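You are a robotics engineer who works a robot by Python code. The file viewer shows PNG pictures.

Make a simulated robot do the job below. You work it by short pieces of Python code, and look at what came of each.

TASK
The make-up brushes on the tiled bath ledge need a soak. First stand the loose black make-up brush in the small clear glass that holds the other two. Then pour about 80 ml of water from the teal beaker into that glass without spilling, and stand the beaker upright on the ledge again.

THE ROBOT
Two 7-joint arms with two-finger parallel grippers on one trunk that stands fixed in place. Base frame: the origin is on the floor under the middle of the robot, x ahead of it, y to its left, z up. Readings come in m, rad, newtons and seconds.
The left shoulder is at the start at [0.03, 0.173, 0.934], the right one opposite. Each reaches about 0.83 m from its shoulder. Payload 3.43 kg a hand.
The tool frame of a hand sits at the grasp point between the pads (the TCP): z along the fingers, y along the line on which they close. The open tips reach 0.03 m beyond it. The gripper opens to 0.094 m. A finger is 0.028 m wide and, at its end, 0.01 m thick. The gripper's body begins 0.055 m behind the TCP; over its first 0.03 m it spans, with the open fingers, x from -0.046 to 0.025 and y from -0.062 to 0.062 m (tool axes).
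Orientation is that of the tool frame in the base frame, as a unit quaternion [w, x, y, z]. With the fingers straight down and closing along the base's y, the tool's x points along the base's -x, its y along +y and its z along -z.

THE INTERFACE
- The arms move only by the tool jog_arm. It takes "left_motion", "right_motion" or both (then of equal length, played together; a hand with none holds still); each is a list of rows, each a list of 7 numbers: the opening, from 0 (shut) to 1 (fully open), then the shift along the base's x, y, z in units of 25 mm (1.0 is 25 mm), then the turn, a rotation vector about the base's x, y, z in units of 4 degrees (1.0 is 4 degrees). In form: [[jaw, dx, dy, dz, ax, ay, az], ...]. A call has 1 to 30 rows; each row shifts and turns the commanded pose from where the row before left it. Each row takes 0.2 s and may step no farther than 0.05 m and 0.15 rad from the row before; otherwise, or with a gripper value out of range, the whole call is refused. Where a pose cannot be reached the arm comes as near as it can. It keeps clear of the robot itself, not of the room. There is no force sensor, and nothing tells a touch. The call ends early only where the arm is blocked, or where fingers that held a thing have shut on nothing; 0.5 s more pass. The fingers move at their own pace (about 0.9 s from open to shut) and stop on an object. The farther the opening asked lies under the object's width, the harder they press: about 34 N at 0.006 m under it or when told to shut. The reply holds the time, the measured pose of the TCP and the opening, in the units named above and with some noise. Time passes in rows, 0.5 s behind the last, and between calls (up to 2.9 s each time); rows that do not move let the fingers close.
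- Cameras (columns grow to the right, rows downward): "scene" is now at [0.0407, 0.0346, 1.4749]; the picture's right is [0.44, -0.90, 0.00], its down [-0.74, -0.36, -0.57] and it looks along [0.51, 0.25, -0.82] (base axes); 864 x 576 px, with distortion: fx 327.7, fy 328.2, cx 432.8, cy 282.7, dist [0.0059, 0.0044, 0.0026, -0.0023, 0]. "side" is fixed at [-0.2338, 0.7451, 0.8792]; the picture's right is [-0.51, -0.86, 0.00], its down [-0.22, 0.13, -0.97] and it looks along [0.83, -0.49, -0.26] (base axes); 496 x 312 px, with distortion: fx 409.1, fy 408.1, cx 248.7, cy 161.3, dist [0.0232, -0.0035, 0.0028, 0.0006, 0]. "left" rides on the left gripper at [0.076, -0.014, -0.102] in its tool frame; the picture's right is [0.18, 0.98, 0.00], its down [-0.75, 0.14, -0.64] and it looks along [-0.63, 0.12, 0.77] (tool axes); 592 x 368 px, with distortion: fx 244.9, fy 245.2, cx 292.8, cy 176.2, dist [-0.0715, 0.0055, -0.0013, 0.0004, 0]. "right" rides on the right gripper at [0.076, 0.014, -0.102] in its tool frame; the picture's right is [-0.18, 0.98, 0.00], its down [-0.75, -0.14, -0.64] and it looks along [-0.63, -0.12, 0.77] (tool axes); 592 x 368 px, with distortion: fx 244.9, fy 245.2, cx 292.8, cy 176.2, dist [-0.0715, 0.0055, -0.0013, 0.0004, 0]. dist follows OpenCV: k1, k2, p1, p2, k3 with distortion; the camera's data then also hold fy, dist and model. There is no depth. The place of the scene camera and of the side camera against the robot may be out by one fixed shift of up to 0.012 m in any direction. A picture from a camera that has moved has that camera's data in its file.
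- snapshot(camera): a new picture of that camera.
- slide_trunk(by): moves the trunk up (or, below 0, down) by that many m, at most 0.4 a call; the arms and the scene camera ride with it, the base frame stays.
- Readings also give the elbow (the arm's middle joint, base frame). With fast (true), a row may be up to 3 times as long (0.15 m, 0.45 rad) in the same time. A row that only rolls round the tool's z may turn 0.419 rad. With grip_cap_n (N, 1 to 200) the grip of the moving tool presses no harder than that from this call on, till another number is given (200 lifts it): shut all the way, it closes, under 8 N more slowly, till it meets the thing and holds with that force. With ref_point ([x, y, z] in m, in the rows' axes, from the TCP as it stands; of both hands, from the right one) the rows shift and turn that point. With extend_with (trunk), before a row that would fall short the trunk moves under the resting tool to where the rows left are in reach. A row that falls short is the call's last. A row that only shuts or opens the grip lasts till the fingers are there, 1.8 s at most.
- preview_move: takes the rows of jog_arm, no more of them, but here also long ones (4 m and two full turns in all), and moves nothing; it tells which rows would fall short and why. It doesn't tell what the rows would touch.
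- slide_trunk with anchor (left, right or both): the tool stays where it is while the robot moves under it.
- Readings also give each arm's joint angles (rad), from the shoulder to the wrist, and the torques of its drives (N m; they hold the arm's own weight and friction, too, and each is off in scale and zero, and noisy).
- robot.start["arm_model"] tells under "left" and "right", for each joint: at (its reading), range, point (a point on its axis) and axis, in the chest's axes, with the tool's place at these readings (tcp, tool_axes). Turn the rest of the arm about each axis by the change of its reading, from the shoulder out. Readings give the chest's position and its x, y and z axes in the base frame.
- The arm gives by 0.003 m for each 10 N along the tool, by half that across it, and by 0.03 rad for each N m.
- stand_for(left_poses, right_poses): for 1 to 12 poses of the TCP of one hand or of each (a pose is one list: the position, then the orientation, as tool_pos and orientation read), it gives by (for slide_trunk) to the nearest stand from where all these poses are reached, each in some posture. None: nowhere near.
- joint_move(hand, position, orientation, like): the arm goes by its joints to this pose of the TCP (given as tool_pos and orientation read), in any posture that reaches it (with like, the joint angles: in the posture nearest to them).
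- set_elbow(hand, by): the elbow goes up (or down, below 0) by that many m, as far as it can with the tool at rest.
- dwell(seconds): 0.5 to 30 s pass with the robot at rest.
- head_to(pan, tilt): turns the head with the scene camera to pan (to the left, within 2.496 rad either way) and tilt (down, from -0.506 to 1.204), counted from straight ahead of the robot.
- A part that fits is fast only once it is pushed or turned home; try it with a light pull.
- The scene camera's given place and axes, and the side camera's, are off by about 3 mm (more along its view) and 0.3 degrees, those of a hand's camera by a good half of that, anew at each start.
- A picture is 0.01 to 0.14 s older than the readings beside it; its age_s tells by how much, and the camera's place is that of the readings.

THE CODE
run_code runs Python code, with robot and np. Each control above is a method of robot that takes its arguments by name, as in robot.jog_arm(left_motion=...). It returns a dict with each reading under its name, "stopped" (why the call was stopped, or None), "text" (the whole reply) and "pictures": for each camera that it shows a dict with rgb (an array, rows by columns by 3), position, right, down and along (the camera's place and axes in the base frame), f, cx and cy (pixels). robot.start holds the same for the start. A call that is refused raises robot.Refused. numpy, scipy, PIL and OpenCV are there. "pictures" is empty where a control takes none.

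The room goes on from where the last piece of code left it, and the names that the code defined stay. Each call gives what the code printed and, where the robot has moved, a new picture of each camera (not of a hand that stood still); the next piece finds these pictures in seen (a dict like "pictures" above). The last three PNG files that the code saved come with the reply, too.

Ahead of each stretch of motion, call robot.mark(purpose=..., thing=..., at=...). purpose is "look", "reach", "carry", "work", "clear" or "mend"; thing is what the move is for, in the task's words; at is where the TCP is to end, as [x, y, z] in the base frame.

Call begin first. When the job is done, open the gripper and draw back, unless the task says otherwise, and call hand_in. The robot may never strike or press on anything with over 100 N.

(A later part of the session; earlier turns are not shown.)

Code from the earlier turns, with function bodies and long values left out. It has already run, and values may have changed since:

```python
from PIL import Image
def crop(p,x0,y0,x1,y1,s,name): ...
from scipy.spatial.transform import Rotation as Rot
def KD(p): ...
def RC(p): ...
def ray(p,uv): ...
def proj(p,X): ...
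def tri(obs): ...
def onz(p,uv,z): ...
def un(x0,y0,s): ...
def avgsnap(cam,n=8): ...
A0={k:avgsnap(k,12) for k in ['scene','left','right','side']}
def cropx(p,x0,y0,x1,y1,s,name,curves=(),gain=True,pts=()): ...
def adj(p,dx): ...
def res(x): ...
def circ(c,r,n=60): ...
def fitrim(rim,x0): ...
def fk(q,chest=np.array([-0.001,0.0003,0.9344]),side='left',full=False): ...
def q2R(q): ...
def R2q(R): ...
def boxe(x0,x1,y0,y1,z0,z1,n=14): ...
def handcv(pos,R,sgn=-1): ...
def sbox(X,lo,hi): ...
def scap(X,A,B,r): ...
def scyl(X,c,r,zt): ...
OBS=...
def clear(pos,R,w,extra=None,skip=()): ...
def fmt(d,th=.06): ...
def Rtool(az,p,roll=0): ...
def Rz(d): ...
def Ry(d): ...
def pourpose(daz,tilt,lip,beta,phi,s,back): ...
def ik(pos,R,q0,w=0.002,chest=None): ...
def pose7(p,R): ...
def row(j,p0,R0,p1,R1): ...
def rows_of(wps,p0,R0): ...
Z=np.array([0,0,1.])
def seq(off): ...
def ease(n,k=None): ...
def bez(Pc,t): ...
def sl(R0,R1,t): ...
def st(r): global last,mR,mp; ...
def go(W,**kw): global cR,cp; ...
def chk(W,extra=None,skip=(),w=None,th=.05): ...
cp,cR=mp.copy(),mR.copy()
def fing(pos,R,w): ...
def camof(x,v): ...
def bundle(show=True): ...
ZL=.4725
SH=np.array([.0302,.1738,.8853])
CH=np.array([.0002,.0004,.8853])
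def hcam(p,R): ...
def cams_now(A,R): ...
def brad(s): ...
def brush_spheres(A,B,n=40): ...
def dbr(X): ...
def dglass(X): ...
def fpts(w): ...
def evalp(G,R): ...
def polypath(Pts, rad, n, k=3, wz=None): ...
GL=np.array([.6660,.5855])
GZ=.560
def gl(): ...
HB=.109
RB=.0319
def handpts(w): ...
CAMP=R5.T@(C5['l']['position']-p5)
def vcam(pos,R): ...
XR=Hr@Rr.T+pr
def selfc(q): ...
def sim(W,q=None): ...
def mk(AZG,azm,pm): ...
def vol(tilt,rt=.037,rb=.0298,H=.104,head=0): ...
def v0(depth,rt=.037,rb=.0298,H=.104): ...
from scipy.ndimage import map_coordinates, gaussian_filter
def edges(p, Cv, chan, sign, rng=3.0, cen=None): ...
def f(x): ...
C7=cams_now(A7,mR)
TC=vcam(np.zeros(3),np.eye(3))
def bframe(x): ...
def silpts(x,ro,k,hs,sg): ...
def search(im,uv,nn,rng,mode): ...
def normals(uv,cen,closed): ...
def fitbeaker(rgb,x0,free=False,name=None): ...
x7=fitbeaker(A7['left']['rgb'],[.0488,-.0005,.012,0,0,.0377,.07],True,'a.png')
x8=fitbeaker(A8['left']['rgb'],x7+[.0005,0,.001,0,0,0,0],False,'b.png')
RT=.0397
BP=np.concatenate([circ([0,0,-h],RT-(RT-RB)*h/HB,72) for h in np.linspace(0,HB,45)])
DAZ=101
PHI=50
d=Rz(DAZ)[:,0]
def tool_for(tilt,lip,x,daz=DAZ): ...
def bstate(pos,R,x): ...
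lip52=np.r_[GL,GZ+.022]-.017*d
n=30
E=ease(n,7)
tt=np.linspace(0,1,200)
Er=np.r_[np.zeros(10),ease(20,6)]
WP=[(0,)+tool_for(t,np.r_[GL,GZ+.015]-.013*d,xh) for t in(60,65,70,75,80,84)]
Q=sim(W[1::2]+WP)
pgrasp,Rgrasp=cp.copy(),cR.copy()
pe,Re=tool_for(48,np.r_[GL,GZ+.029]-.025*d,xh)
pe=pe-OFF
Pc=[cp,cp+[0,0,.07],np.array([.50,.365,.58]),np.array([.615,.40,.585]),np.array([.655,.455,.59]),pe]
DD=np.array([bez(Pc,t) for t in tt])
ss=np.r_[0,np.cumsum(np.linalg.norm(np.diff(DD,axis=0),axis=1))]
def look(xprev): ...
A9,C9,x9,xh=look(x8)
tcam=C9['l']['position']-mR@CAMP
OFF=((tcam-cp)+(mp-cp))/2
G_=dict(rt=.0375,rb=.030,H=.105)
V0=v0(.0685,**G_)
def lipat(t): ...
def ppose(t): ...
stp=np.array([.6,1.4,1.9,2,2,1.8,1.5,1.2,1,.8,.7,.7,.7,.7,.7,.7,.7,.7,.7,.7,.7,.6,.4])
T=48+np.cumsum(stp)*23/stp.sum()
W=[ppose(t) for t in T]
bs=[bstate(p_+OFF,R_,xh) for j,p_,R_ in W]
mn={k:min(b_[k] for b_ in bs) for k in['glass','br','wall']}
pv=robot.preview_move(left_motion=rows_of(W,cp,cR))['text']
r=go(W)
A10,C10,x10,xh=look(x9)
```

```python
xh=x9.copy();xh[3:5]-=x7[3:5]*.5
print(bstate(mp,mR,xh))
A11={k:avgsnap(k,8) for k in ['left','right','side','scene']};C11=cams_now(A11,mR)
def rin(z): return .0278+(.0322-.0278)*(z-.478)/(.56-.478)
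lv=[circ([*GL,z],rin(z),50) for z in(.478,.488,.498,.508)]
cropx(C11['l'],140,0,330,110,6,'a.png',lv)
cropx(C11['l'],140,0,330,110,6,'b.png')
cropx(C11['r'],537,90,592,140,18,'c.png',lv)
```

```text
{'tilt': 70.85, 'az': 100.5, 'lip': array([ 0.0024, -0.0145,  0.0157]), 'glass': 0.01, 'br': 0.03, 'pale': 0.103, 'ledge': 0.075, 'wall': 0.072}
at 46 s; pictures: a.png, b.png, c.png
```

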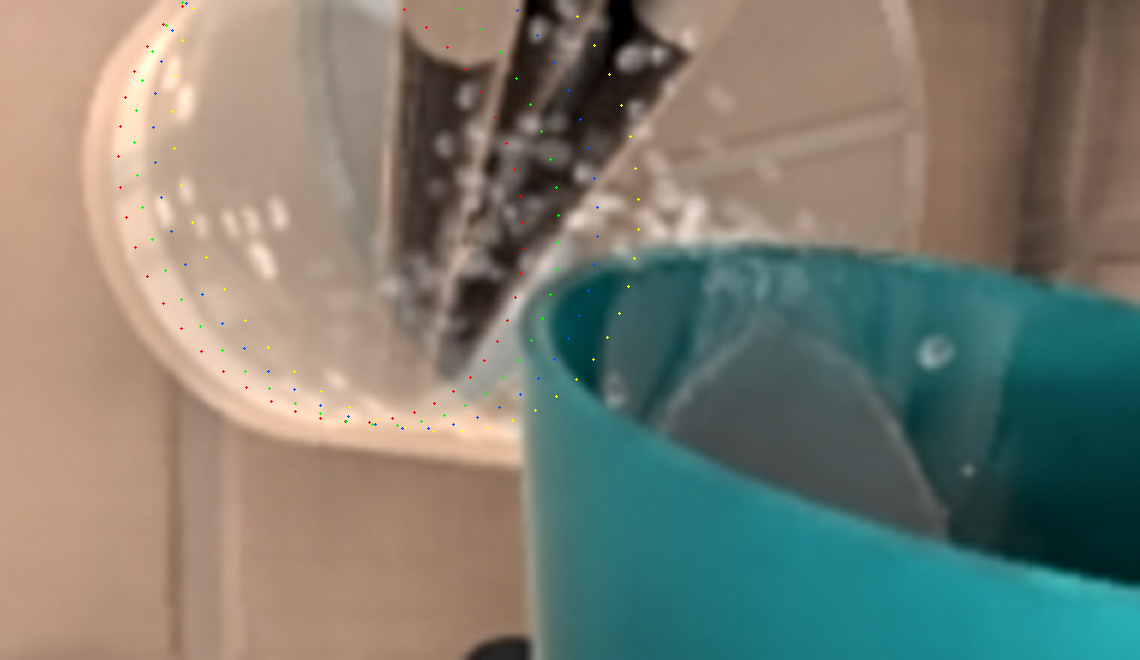

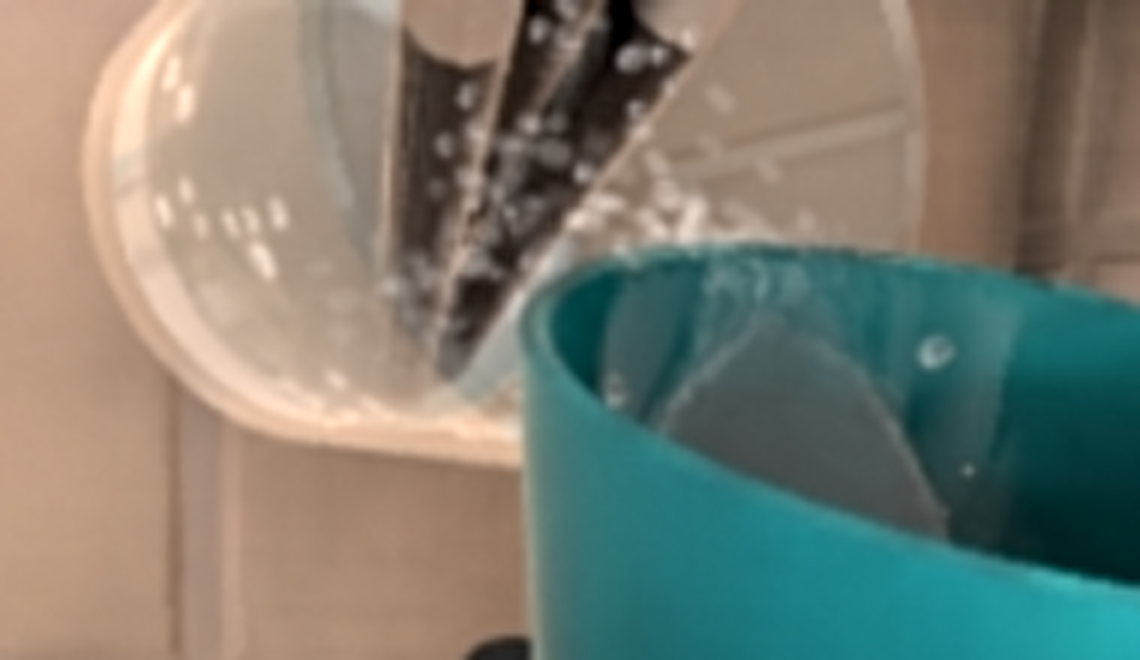

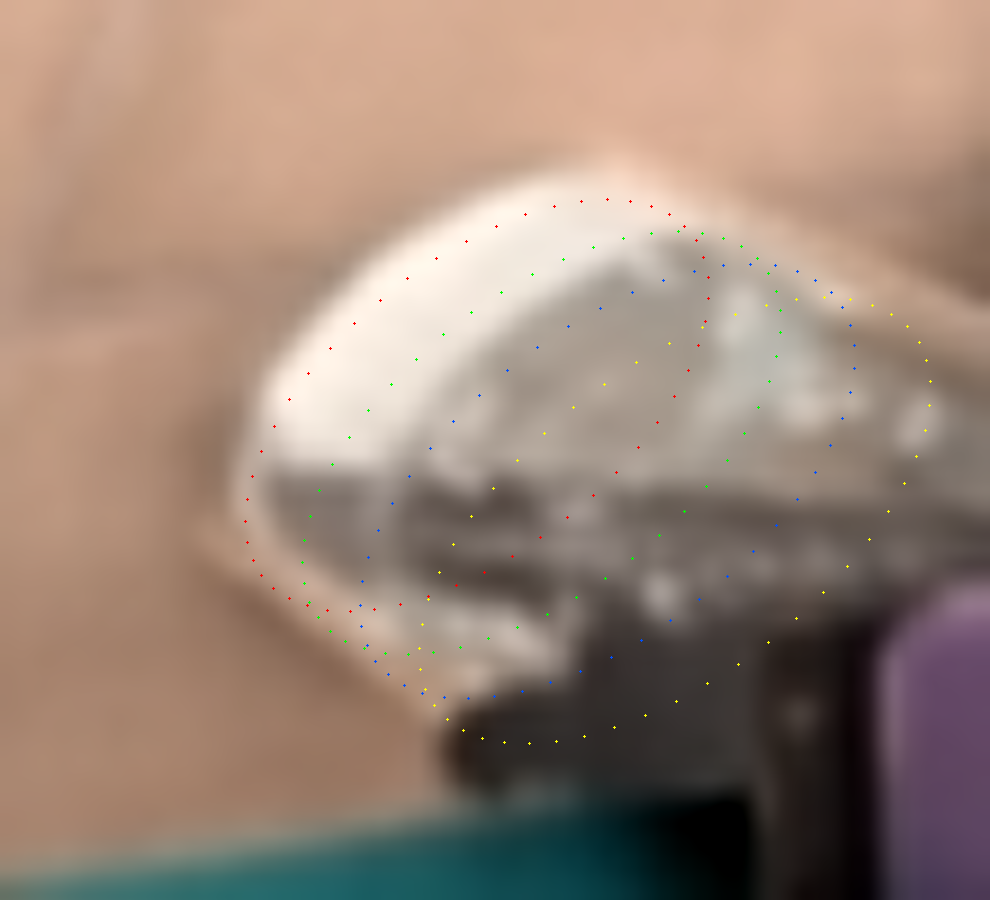

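```python
w6=un(140,0,6)
def hitcone(uv,x,ri=.0375,k=.0714):
    o_,d_=ray(TC,uv);ot,Rbt=bframe(x);o_=Rbt.T@(o_-ot);d_=Rbt.T@d_
    A_=d_[0]**2+d_[1]**2-(k*d_[2])**2;B_=2*(o_[0]*d_[0]+o_[1]*d_[1]-(ri+k*o_[2])*k*d_[2]);C_=o_[0]**2+o_[1]**2-(ri+k*o_[2])**2
    t=np.roots([A_,B_,C_]).real.max();return o_+t*d_
def rel_level(uvs):
    ot,Rbt=bframe(xh);up=(mR@Rbt).T@Z;lipz=-.0375*np.hypot(*up[:2])
    for uv in uvs:
        X=hitcone(uv,x9);print(X,round((X@up-lipz)*1000,2))
rel_level([w6(*u) for u in[(665,425),(690,380),(730,350),(780,322),(850,355),(890,410),(940,510)]])
print([(h,round(V0-vol(70.85,head=h,**G_),1)) for h in(0,-.001,-.002)])
def profile(p,azs,r0=.0285):
    im=(np.array(p['rgb'],float)/255)**2.2;im=im[...,2];zs=np.arange(.462,.525,.001);out=[]
    for az in azs:
        rr=r0+.04*(zs-.476);X=np.c_[GL[0]+rr*np.cos(np.radians(az)),GL[1]+rr*np.sin(np.radians(az)),zs];uv=proj(p,X);out.append(map_coordinates(im,[uv[:,1],uv[:,0]],order=3,mode='nearest'))
    return zs,np.mean(out,0)
zs,v=profile(C11['r'],range(215,261,5));print(np.c_[zs,v,np.gradient(v)][4:42].round(3).tolist())
cropx(C11['l'],140,0,330,110,6,'a.png',[circ([*GL,z],.031+.0035*(z-ZL)/.0875,60) for z in(ZL,.5,.56)]+[circ([*GL,z],.0285+.04*(z-.476),60) for z in(.476,.495)])
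```

```text
[ 0.0191  0.0312 -0.0136] -1.73
[ 0.0218  0.0296 -0.0101] -1.64
[ 0.0256  0.0266 -0.0079] -1.85
[ 0.0294  0.0226 -0.0056] -1.43
[ 0.0334  0.0158 -0.0083] -1.04
[ 0.0349  0.011  -0.013 ] -0.82
[ 0.0357  0.0041 -0.0222] -0.23
[(0, 49.8), (-0.001, 55.2), (-0.002, 60.3)]
[[0.466, 0.073, -0.0], [0.467, 0.073, 0.0], [0.468, 0.073, 0.001], [0.469, 0.074, 0.001], [0.47, 0.075, 0.003], [0.471, 0.079, 0.007], [0.472, 0.089, 0.015], [0.473, 0.108, 0.024], [0.474, 0.137, 0.031], [0.475, 0.17, 0.032], [0.476, 0.201, 0.026], [0.477, 0.222, 0.016], [0.478, 0.233, 0.006], [0.479, 0.235, 0.0], [0.48, 0.233, -0.002], [0.481, 0.23, -0.003], [0.482, 0.227, -0.003], [0.483, 0.224, -0.003], [0.484, 0.221, -0.004], [0.485, 0.217, -0.004], [0.486, 0.213, -0.003], [0.487, 0.211, -0.002], [0.488, 0.21, -0.001], [0.489, 0.208, -0.002], [0.49, 0.205, -0.005], [0.491, 0.198, -0.01], [0.492, 0.185, -0.015], [0.493, 0.167, -0.019], [0.494, 0.147, -0.018], [0.495, 0.13, -0.014], [0.496, 0.119, -0.009], [0.497, 0.112, -0.004], [0.498, 0.11, -0.002], [0.499, 0.109, -0.002], [0.5, 0.106, -0.004], [0.501, 0.101, -0.005], [0.502, 0.095, -0.005], [0.503, 0.091, -0.003]]
at 46 s; pictures: a.png
```

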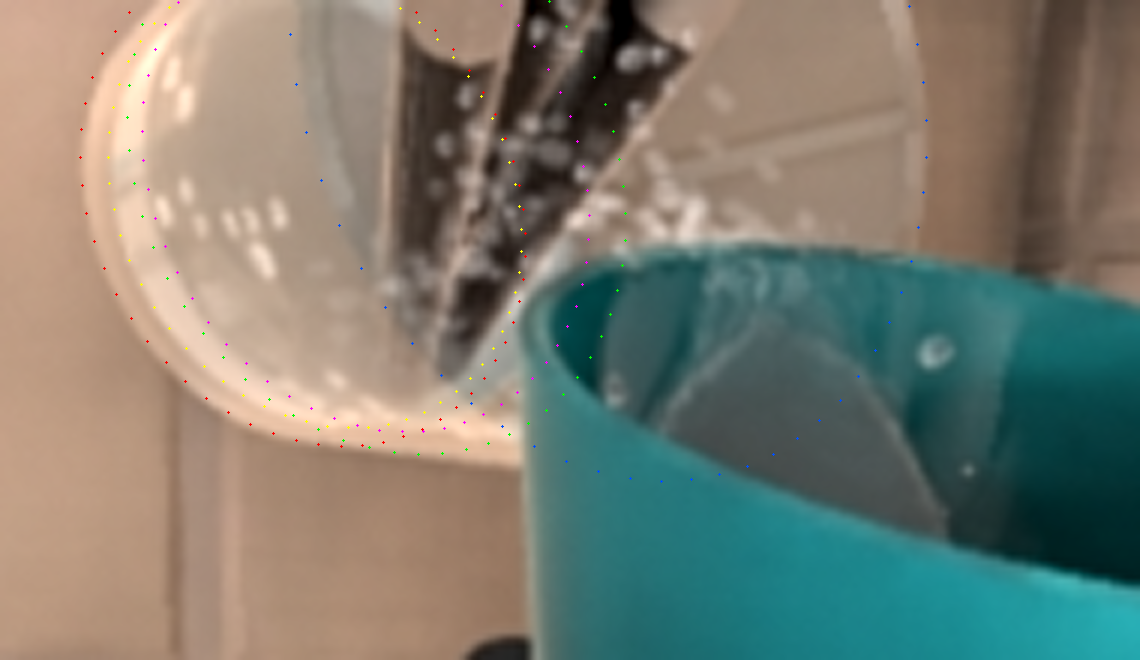

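```python
W=[ppose(71+5.5*t) for t in ease(10,2)]
bs=[bstate(p_+OFF,R_,xh) for j,p_,R_ in W];mn={k:min(b_[k] for b_ in bs) for k in['glass','br','wall']};print(mn)
chk(W,w=.073,skip=('beaker',));pv=robot.preview_move(left_motion=rows_of(W,cp,cR))['text'];print(pv)
assert pv.startswith('every') and mn['glass']>.006
robot.mark(purpose='work',thing='pour water from the teal beaker into the small clear glass',at=[float(v) for v in W[-1][1]])
r=go(W);print(bstate(mp,mR,xh))
```

```text
{'glass': 0.01, 'br': 0.029, 'wall': 0.071}
{'glass': (0.019, 0)} wrist 0.6 max step 0.0007341275026969853 0.011999138607461261
every row is in reach
stopped None t 51.0 pos [0.6706 0.5125 0.6131] open 0.0725 q [0.641, 1.23, 0.314, 0.803, -1.199, 0.361, -1.272] chest [0.0001, 0.0004, 0.8839] elbow [0.289, 0.3688, 0.8922] tau [-8.71, -25.72, 3.82, -7.4, -0.21, -1.27, 0.07]
err mm [-1.9291  1.3479 -1.4956] deg [-0.0436 -0.1266 -0.2579]
{'tilt': 76.57, 'az': 100.8, 'lip': array([ 0.0029, -0.0148,  0.0149]), 'glass': 0.012, 'br': 0.03, 'pale': 0.104, 'ledge': 0.085, 'wall': 0.071}
at 51 s; pictures: scene, left, side
```

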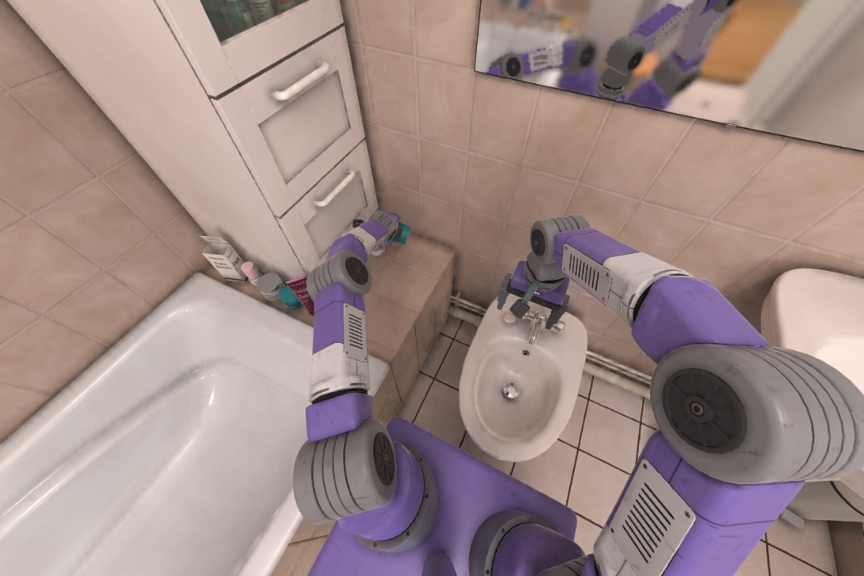

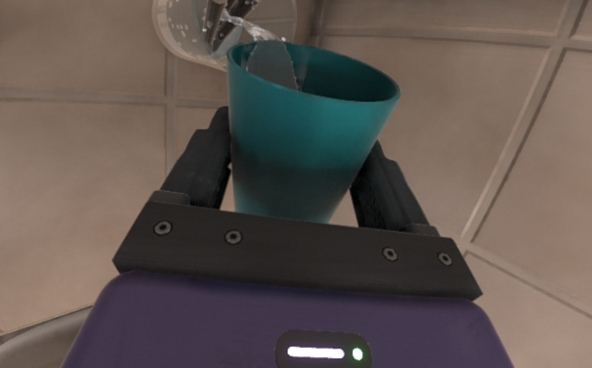

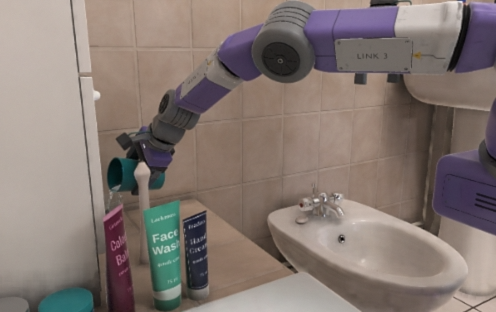

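```python
A12={k:avgsnap(k,8) for k in ['left','right','side','scene']};C12=cams_now(A12,mR)
lv=[circ([*GL,z],.0285+.04*(z-.476),50) for z in(.4746,.4934,.505)]
zs,v=profile(C12['r'],range(215,256,5));print(np.c_[zs,v,np.gradient(v)][8:55].round(3).tolist())
cropx(C12['l'],140,0,330,110,6,'a.png',lv)
cropx(C12['r'],537,90,592,140,18,'c.png',lv)
```

```text
[[0.47, 0.083, 0.003], [0.471, 0.087, 0.007], [0.472, 0.097, 0.013], [0.473, 0.114, 0.02], [0.474, 0.137, 0.025], [0.475, 0.164, 0.025], [0.476, 0.188, 0.02], [0.477, 0.205, 0.013], [0.478, 0.214, 0.007], [0.479, 0.218, 0.002], [0.48, 0.218, -0.001], [0.481, 0.217, -0.002], [0.482, 0.215, -0.001], [0.483, 0.214, -0.0], [0.484, 0.214, 0.0], [0.485, 0.214, 0.0], [0.486, 0.215, 0.0], [0.487, 0.215, -0.0], [0.488, 0.214, -0.0], [0.489, 0.214, -0.001], [0.49, 0.212, -0.002], [0.491, 0.211, -0.002], [0.492, 0.209, -0.002], [0.493, 0.207, -0.001], [0.494, 0.206, -0.0], [0.495, 0.206, -0.0], [0.496, 0.205, -0.002], [0.497, 0.202, -0.006], [0.498, 0.194, -0.011], [0.499, 0.18, -0.015], [0.5, 0.163, -0.017], [0.501, 0.146, -0.015], [0.502, 0.134, -0.01], [0.503, 0.127, -0.005], [0.504, 0.123, -0.003], [0.505, 0.12, -0.003], [0.506, 0.116, -0.005], [0.507, 0.111, -0.006], [0.508, 0.104, -0.007], [0.509, 0.097, -0.006], [0.51, 0.092, -0.005], [0.511, 0.088, -0.003], [0.512, 0.085, -0.002], [0.513, 0.084, -0.001], [0.514, 0.083, -0.0], [0.515, 0.083, 0.001], [0.516, 0.085, 0.002]]
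at 54 s; pictures: a.png, c.png
```

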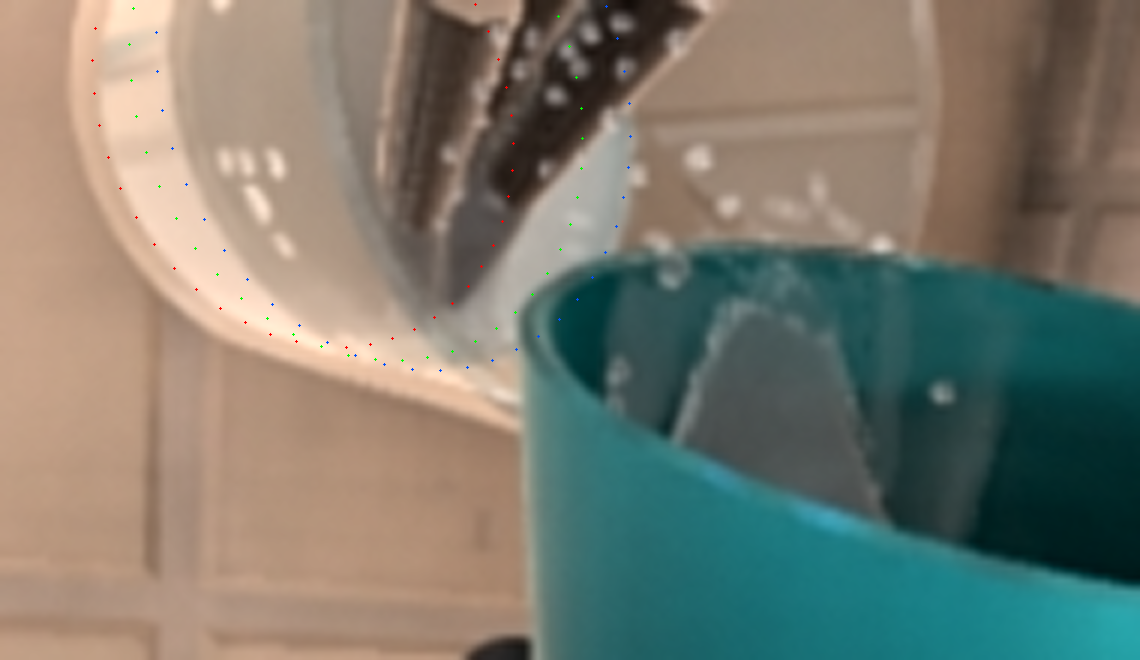

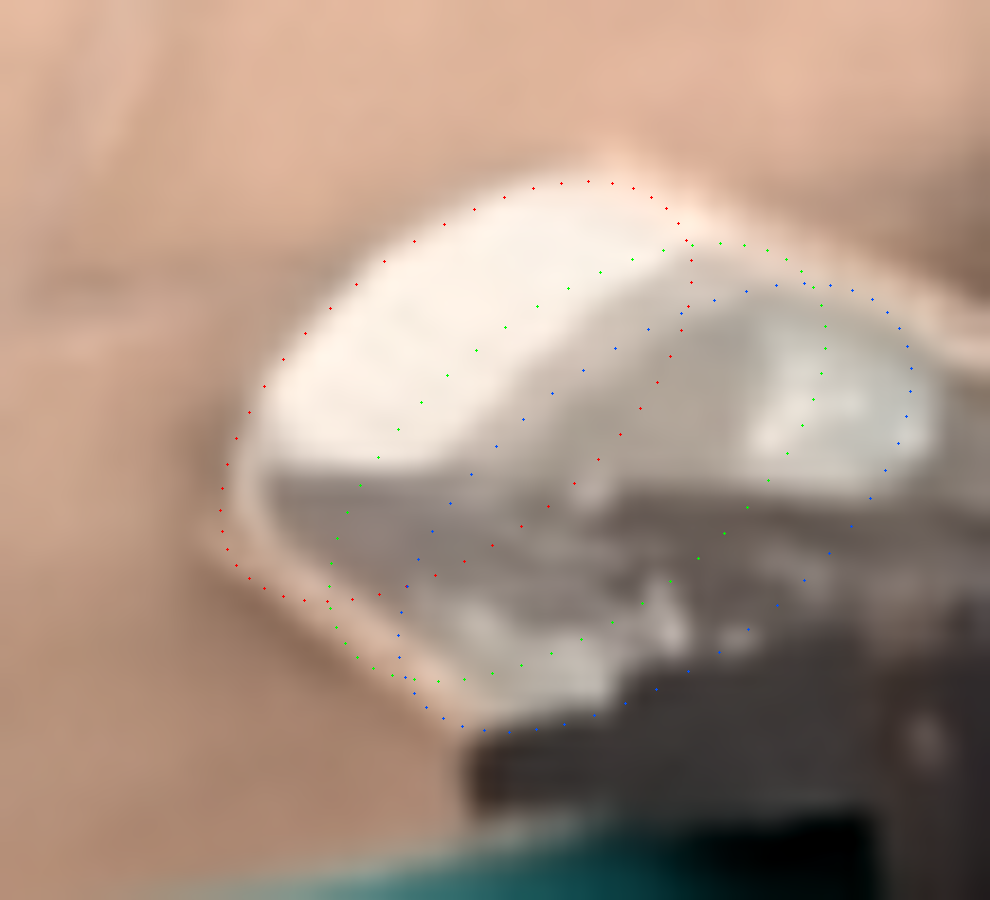

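```python
A13={k:avgsnap(k,8) for k in ['left','right','side','scene']};C13=cams_now(A13,mR)
zs,v=profile(C13['r'],range(215,256,5));print(np.c_[zs,v,np.gradient(v)][30:55].round(3).tolist())
rel_level([w6(*u) for u in[(675,435),(700,365),(735,305),(830,335),(860,415),(885,510)]])
print([(h,round(V0-vol(76.57,head=h,**G_),1)) for h in(0,-.001,-.002)])
cropx(C13['l'],140,0,330,110,6,'a.png',lv)
cropx(C13['r'],537,90,592,140,18,'c.png',lv)
```

```text
[[0.492, 0.207, -0.002], [0.493, 0.205, -0.001], [0.494, 0.204, -0.001], [0.495, 0.204, -0.001], [0.496, 0.203, -0.002], [0.497, 0.199, -0.006], [0.498, 0.192, -0.011], [0.499, 0.178, -0.015], [0.5, 0.161, -0.017], [0.501, 0.143, -0.015], [0.502, 0.131, -0.01], [0.503, 0.124, -0.004], [0.504, 0.123, -0.001], [0.505, 0.123, -0.0], [0.506, 0.122, -0.002], [0.507, 0.119, -0.004], [0.508, 0.114, -0.007], [0.509, 0.106, -0.008], [0.51, 0.098, -0.007], [0.511, 0.092, -0.005], [0.512, 0.087, -0.003], [0.513, 0.086, -0.001], [0.514, 0.085, -0.0], [0.515, 0.085, -0.0], [0.516, 0.084, -0.001]]
[ 0.0202  0.0303 -0.0147] -1.0
[ 0.0228  0.0289 -0.009 ] -0.73
[ 0.026   0.0267 -0.0041] -0.49
[ 0.0324  0.0179 -0.0066] -0.39
[ 0.0338  0.0139 -0.0137] -0.54
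[ 0.0345  0.0098 -0.0228] -0.63
[(0, 81.4), (-0.001, 85.7), (-0.002, 89.6)]
at 58 s; pictures: a.png, c.png
```

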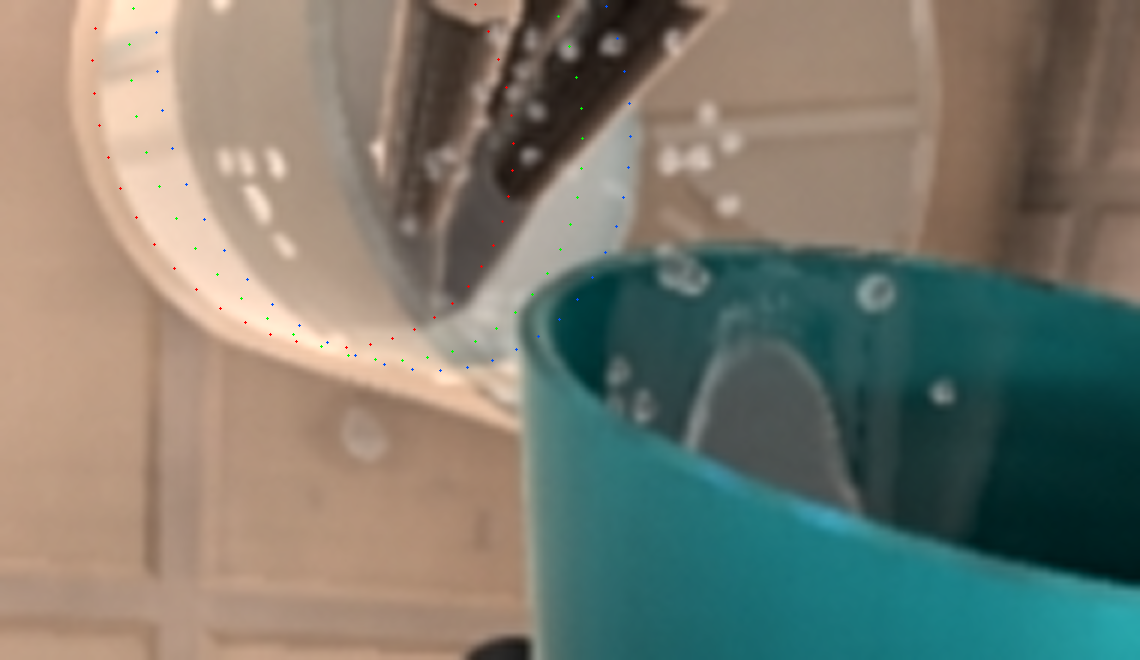

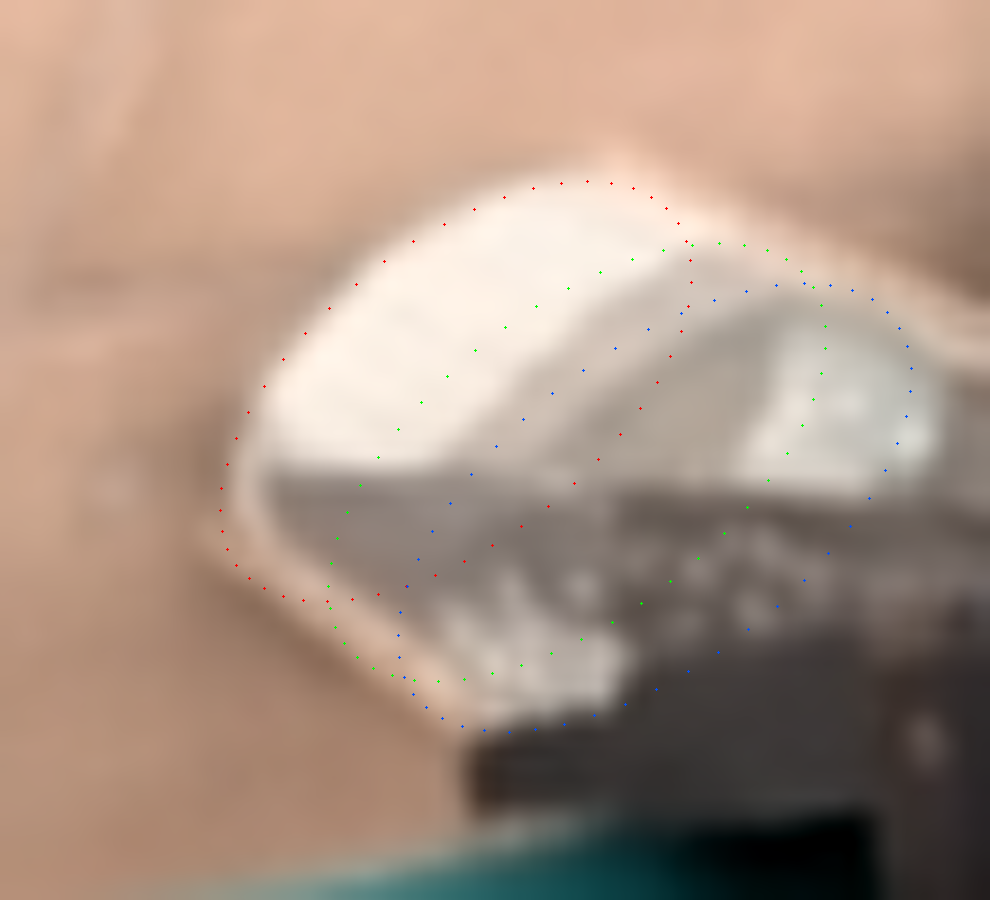

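```python
ot,Rbt=bframe(xh)
Rset=Rz(61)@Rbt.T;pset=pgrasp+np.array([.008,.006,-.0003]);print(np.degrees(Rot.from_matrix(Rset@Rgrasp.T).as_rotvec()))
Wa=[ppose(t) for t in(74.5,70.5,65.5,60,54.5,49.5)]
p0,R0=Wa[-1][1],Wa[-1][2]
Pc=[p0,np.array([.66,.455,.59]),np.array([.615,.40,.585]),np.array([.50,.37,.58]),pset+[0,0,.07],pset]
DD=np.array([bez(Pc,t) for t in tt]);ss=np.r_[0,np.cumsum(np.linalg.norm(np.diff(DD,axis=0),axis=1))]
v_=np.array([.45,.65,.85]+[1]*12+[.9,.8,.68,.55,.42,.3,.2,.12,.05]);E=np.cumsum(v_)/v_.sum()
u_=np.array([1]*8+[.9,.75,.6,.45,.3,.15]+[0]*10);Er=np.cumsum(u_)/u_.sum()
W=Wa+[(0,bez(Pc,np.interp(e*ss[-1],ss,tt)),sl(R0,Rset,u)) for e,u in zip(E,Er)]
bs=[bstate(p_+OFF*.7,R_,xh) for j,p_,R_ in W];mn={k:min(b_[k] for b_ in bs) for k in['glass','pale','wall']};print(mn,[b_['ledge'] for b_ in bs])
chk(W,w=.073,skip=('beaker',));Q=sim(W[::2]);print('elbow clearance',min(selfc(q) for q in Q))
pv=robot.preview_move(left_motion=rows_of(W,cp,cR))['text'];print(pv)
assert pv.startswith('every') and mn['glass']>.006 and mn['pale']>.05
robot.mark(purpose='carry',thing='teal beaker',at=[float(v) for v in pset])
r=go(W)
A14={k:avgsnap(k,10) for k in ['left','right','side','scene']};C14=cams_now(A14,mR)
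x14=fitbeaker(A14['left']['rgb'],x9);print('axis',mR@bframe(x14)[1][:,2],'rim centre',mp+mR@x14[:3],C14['l']['position']-C7['l']['position'])
c_=(mp+mR@x14[:3])[:2]
cropx(C14['d'],205,170,335,295,7,'b.png',[circ([*c_,.581],.0397),circ([*c_,.472],.0319)])
cropx(C14['r'],512,80,592,170,11,'c.png',lv)
```

```text
[ 0.3429 -0.5321 -0.    ]
{'glass': 0.009, 'pale': 0.074, 'wall': 0.07} [0.081, 0.074, 0.066, 0.059, 0.054, 0.051, 0.048, 0.045, 0.043, 0.041, 0.04, 0.04, 0.041, 0.042, 0.044, 0.045, 0.047, 0.047, 0.047, 0.046, 0.044, 0.04, 0.035, 0.028, 0.02, 0.012, 0.006, 0.002, -0.0, -0.001]
{'ledge': (0.017, 29), 'bath': (0.016, 28), 'glass': (0.016, 3)} wrist 0.599 max step 0.02033733301150112 0.0959931088596883
elbow clearance 0.03344853180023251
every row is in reach
stopped None t 67.1 pos [0.3712 0.3634 0.5341] open 0.0724 q [-0.068, 1.698, -0.463, 1.857, -1.965, 1.623, 0.394] chest [-0.0003, -0.0011, 0.8859] elbow [0.3469, 0.1409, 0.8186] tau [-6.25, -15.19, -1.76, 1.19, 0.6, 0.97, 0.12]
err mm [-2.3169  0.7459 -0.8   ] deg [ 0.1418  0.3476 -0.0015]
fit [0.0469 0.0003 0.0147] deg [-0.5618  0.346 ] [0.0375 0.0774] res 0.15 111
axis [ 0.0068 -0.0028  1.    ] rim centre [0.3785 0.3757 0.5811] [ 0.0064  0.0054 -0.0025]
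at 68 s; pictures: scene, left, side, b.png, c.png
```

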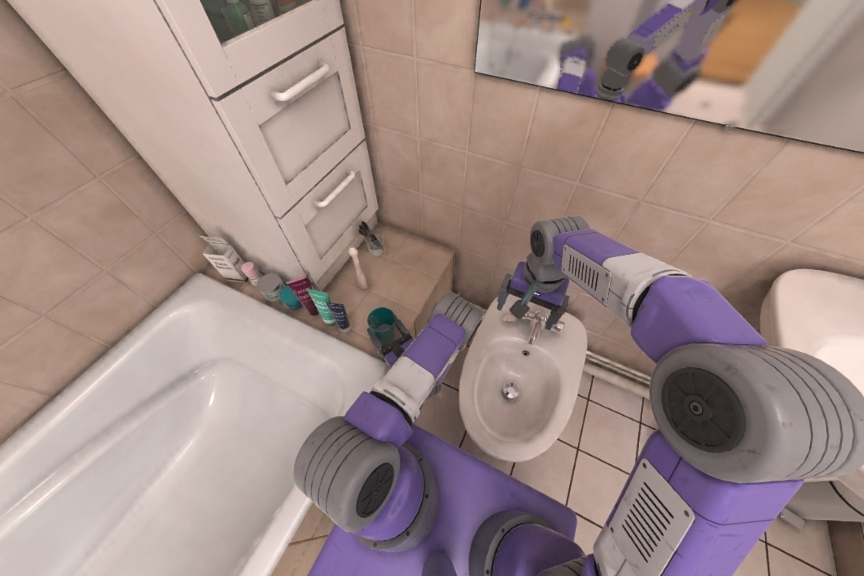

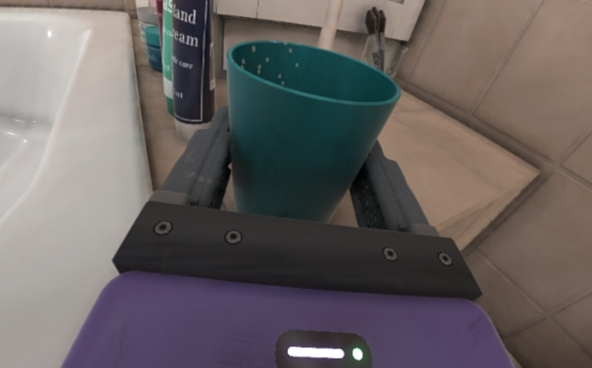

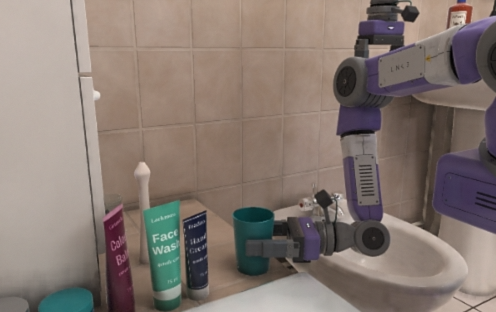

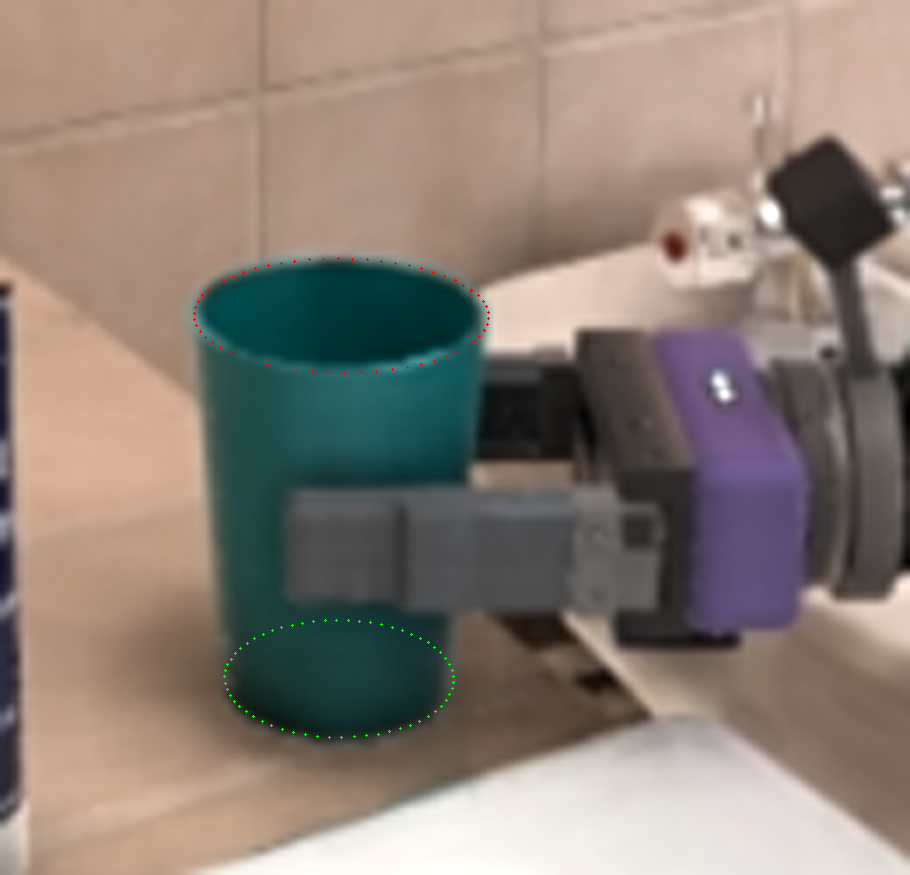

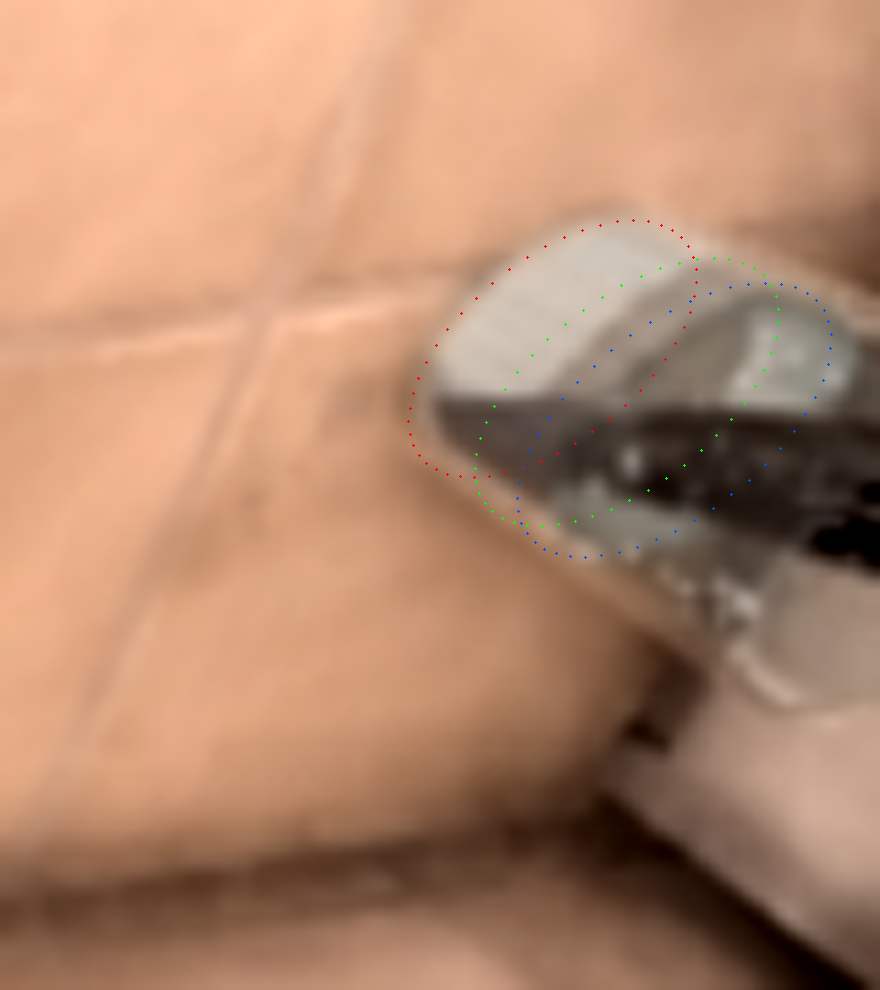

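```python
BK=c_.copy();dg=Rz(61)[:,0]
pend=np.r_[BK,.672]-.05*dg;Rend=Rtool(59,20)
E=ease(12)
W=[(1,cp.copy(),cR.copy())]+[(1,bez([cp,cp-.05*dg+.01*Z,pend],t),sl(cR,Rend,t**1.5)) for t in E]
chk(W);Q=sim(W);sc_=min(selfc(q) for q in Q);print('elbow clearance',sc_,[round(selfc(q),3) for q in Q])
pv=robot.preview_move(left_motion=rows_of(W,cp,cR))['text'];print(pv)
```

```text
{'ledge': (0.017, 0), 'bath': (0.016, 0), 'beaker': (0.005, 2)} wrist 0.429 max step 0.021940664664851145 0.054153754657989404
elbow clearance 0.006118860327199216 [np.float64(0.018), np.float64(0.017), np.float64(0.016), np.float64(0.013), np.float64(0.01), np.float64(0.007), np.float64(0.006), np.float64(0.008), np.float64(0.015), np.float64(0.023), np.float64(0.037), np.float64(0.05), np.float64(0.053)]
every row is in reach
at 68 s; pictures: scene, side
```

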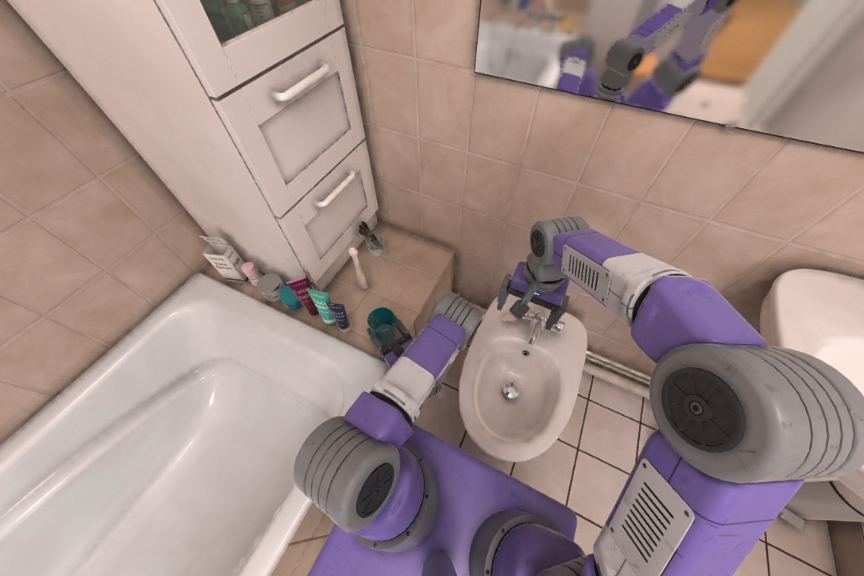

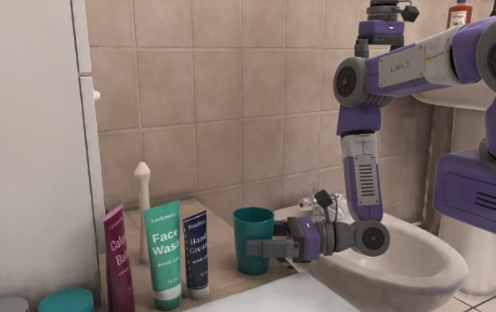

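```python
b0=float(np.linalg.norm(BK-cp[:2]));c0=cp[:2]+b0*dg[:2]
W=[(1,cp.copy(),cR.copy())]
for t in ease(12):
    bk_,z_=bez([[b0,cp[2]],[.055,.555],[.05,.672]],t);da=-14*(1-(1-t)**2)
    W.append((1,np.r_[c0+(BK-c0)*min(1,3*t)*.5-bk_*Rz(61+da)[:2,0],z_],Rz(da)@sl(cR,Rtool(61,20),t**1.5)))
chk(W);Q=sim(W);sc_=min(selfc(q) for q in Q);print('elbow clearance',sc_,Q[:,5].max())
cb=min(clear(p_,R_,.094)['beaker'] for j,p_,R_ in W)
pv=robot.preview_move(left_motion=rows_of(W,cp,cR))['text'];print(pv)
assert pv.startswith('every') and sc_>.012 and cb>.004
robot.mark(purpose='clear',thing='teal beaker',at=[float(v) for v in W[-1][1]])
r=go(W)
A15={k:avgsnap(k,10) for k in ['left','right','side','scene']};C15=cams_now(A15,mR)
cropx(C15['l'],190,0,400,230,5,'a.png',gl()+[circ([*BK,.581],.0397)])
cropx(C15['s'],290,205,460,365,6,'b.png',gain=False)
dif=np.abs(A15['side']['rgb']/A15['side']['rgb'][:150,:70].mean()-A0['side']['rgb']/A0['side']['rgb'][:150,:70].mean()).mean(2)
Image.fromarray(np.clip(dif*600,0,255).astype(np.uint8)).resize((992,624)).save('c.png')
```

```text
{'ledge': (0.017, 0), 'bath': (0.016, 0), 'beaker': (0.005, 1)} wrist 0.429 max step 0.02110429853006547 0.05917685901988327
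elbow clearance 0.002463663917443071 1.6590439078694625
left hand would fall short: row 12, 13 (row 12: joint 4 at its end (1 is at the shoulder); short by 0.012 m and 0.035 rad; the last pose is in reach with the trunk moved by 0.05 m; with extend_with the robot looks for a place from which the rows are in reach)
Traceback (most recent call last):
  File "code45", line 10, in <module>
    assert pv.startswith('every') and sc_>.012 and cb>.004
           ^^^^^^^^^^^^^^^^^^^^^^^^^^^^^^^^^^^^^^^^^^^^^^^
AssertionError
at 68 s; pictures: scene, side
```

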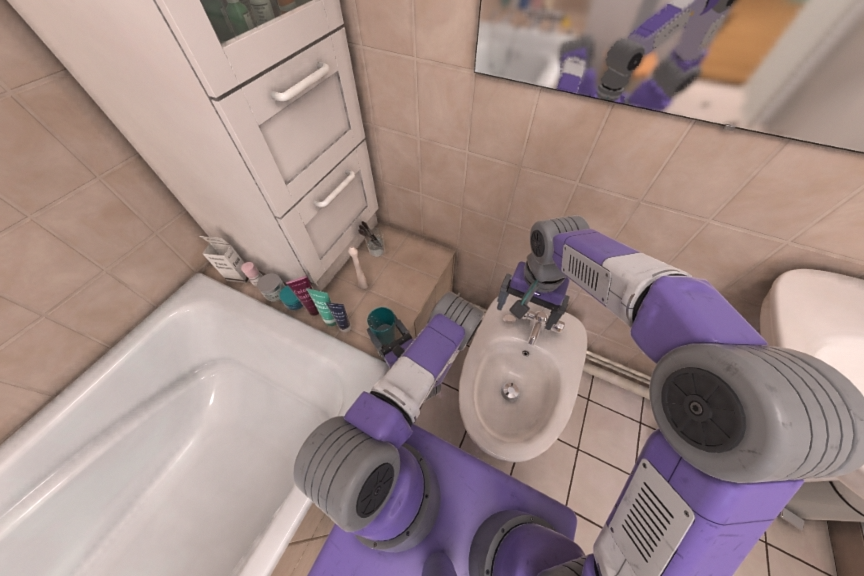

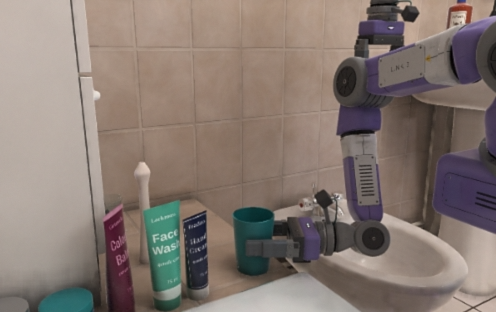

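```python
def selfc2(q):
    _,_,ps,ax=fk(q,CH,full=True);v=XR-ps[3];h=v@ax[3];rr=np.linalg.norm(v-h[:,None]*ax[3],axis=1)
    dc=np.linalg.norm(np.maximum(np.c_[rr-.055,np.abs(h)-.062],0),axis=1).min()
    return min(scap(XR,ps[1],ps[3],.055).min(),dc,scap(XR,ps[3],ps[5],.05).min())
def retreat(da_,pit,bm,be,ex):
    W=[(1,cp.copy(),cR.copy())]
    for t in ease(12):
        bk_,z_=bez([[b0,cp[2]],[bm,.56],[be,.668]],t);da=da_*t
        W.append((1,np.r_[c0+(BK-c0)*min(1,3*t)*.5-bk_*Rz(61+da)[:2,0],z_],Rz(da)@sl(cR,Rtool(61,pit),t**ex)))
    return W
print(selfc(np.array(last['left_joint angles'])),selfc2(np.array(last['left_joint angles'])))
for a_ in[(0,20,.055,.05,1.5),(0,20,.035,.04,1),(0,28,.035,.04,1),(8,22,.04,.04,1),(0,22,.025,.035,1)]:
    W=retreat(*a_);Q=sim(W);print(a_,round(min(selfc(q) for q in Q),3),round(min(selfc2(q) for q in Q),3),Q[-1].round(2),robot.preview_move(left_motion=rows_of(W,cp,cR))['text']);chk(W)
```

```text
0.01890487145710429 0.021421625910351592
(0, 20, 0.055, 0.05, 1.5) 0.008 0.005 [-0.25  1.04 -0.4   2.46 -2.11  1.38  0.28] every row is in reach
{'ledge': (0.017, 0), 'bath': (0.016, 0), 'beaker': (0.005, 1)} wrist 0.429 max step 0.01996946216135069 0.053888866223457024
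(0, 20, 0.035, 0.04, 1) 0.013 0.009 [-0.25  1.04 -0.44  2.45 -2.14  1.35  0.28] every row is in reach
{'ledge': (0.017, 0), 'bath': (0.016, 0), 'beaker': (0.005, 1)} wrist 0.429 max step 0.019988839090665476 0.0464374018800358
(0, 28, 0.035, 0.04, 1) 0.014 0.012 [-0.24  0.92 -0.44  2.48 -2.19  1.2   0.2 ] every row is in reach
{'ledge': (0.017, 0), 'bath': (0.016, 0), 'beaker': (0.005, 1)} wrist 0.429 max step 0.019988839090665476 0.0645049821118102
(8, 22, 0.04, 0.04, 1) 0.014 0.011 [-0.22  0.99 -0.35  2.36 -1.96  1.3   0.15] every row is in reach
{'ledge': (0.017, 0), 'bath': (0.016, 0), 'beaker': (0.005, 1)} wrist 0.429 max step 0.019948879549060838 0.05401906107232024
(0, 22, 0.025, 0.035, 1) 0.015 0.011 [-0.25  1.01 -0.45  2.45 -2.17  1.3   0.26] every row is in reach
{'ledge': (0.017, 0), 'bath': (0.016, 0), 'beaker': (0.005, 1)} wrist 0.429 max step 0.019999041528820434 0.050954205392142016
at 68 s; pictures: scene, side
```

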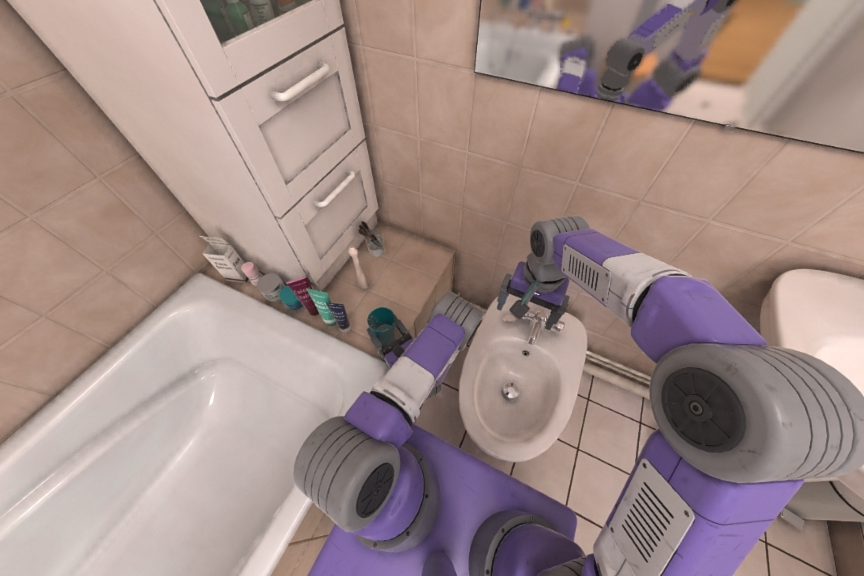

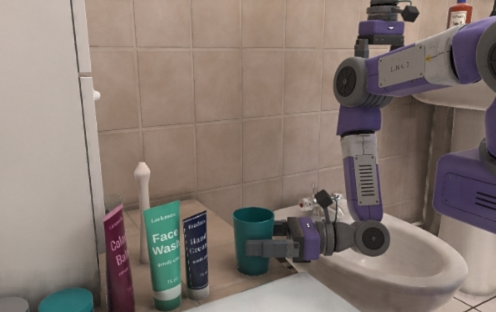

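```python
W=retreat(4,24,.033,.04,1);chk(W)
pv=robot.preview_move(left_motion=rows_of(W,cp,cR))['text'];print(pv);assert pv.startswith('every')
robot.mark(purpose='clear',thing='teal beaker',at=[float(v) for v in W[-1][1]])
r=go(W);print(r['right_tool_pos'])
A15={k:avgsnap(k,10) for k in ['left','right','side','scene']};C15=cams_now(A15,mR)
cropx(C15['l'],190,0,400,230,5,'a.png',gl()+[circ([*BK,.581],.0397),circ([*BK,.485],.0307)])
cropx(C15['s'],290,205,460,365,6,'b.png',gain=False)
dif=np.abs(A15['side']['rgb']/A15['side']['rgb'][:150,:70].mean()-A0['side']['rgb']/A0['side']['rgb'][:150,:70].mean()).mean(2)
Image.fromarray(np.clip(dif*600,0,255).astype(np.uint8)).resize((992,624)).save('c.png')
```

```text
{'ledge': (0.017, 0), 'bath': (0.016, 0), 'beaker': (0.005, 1)} wrist 0.429 max step 0.02001378992670966 0.056179033717232894
every row is in reach
stopped None t 71.7 pos [0.3616 0.3388 0.6683] open 0.094 q [-0.234, 0.963, -0.393, 2.424, -2.066, 1.272, 0.18] chest [-0.0007, 0.0008, 0.884] elbow [0.3112, 0.1761, 1.0495] tau [-6.21, -13.2, -0.59, -0.74, 0.32, 1.18, 0.12]
err mm [-0.8726 -0.2393  0.3   ] deg [0.1323 0.2871 0.0848]
[0.4291, 0.0186, 0.8393]
at 72 s; pictures: scene, left, side, a.png, b.png, c.png
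```

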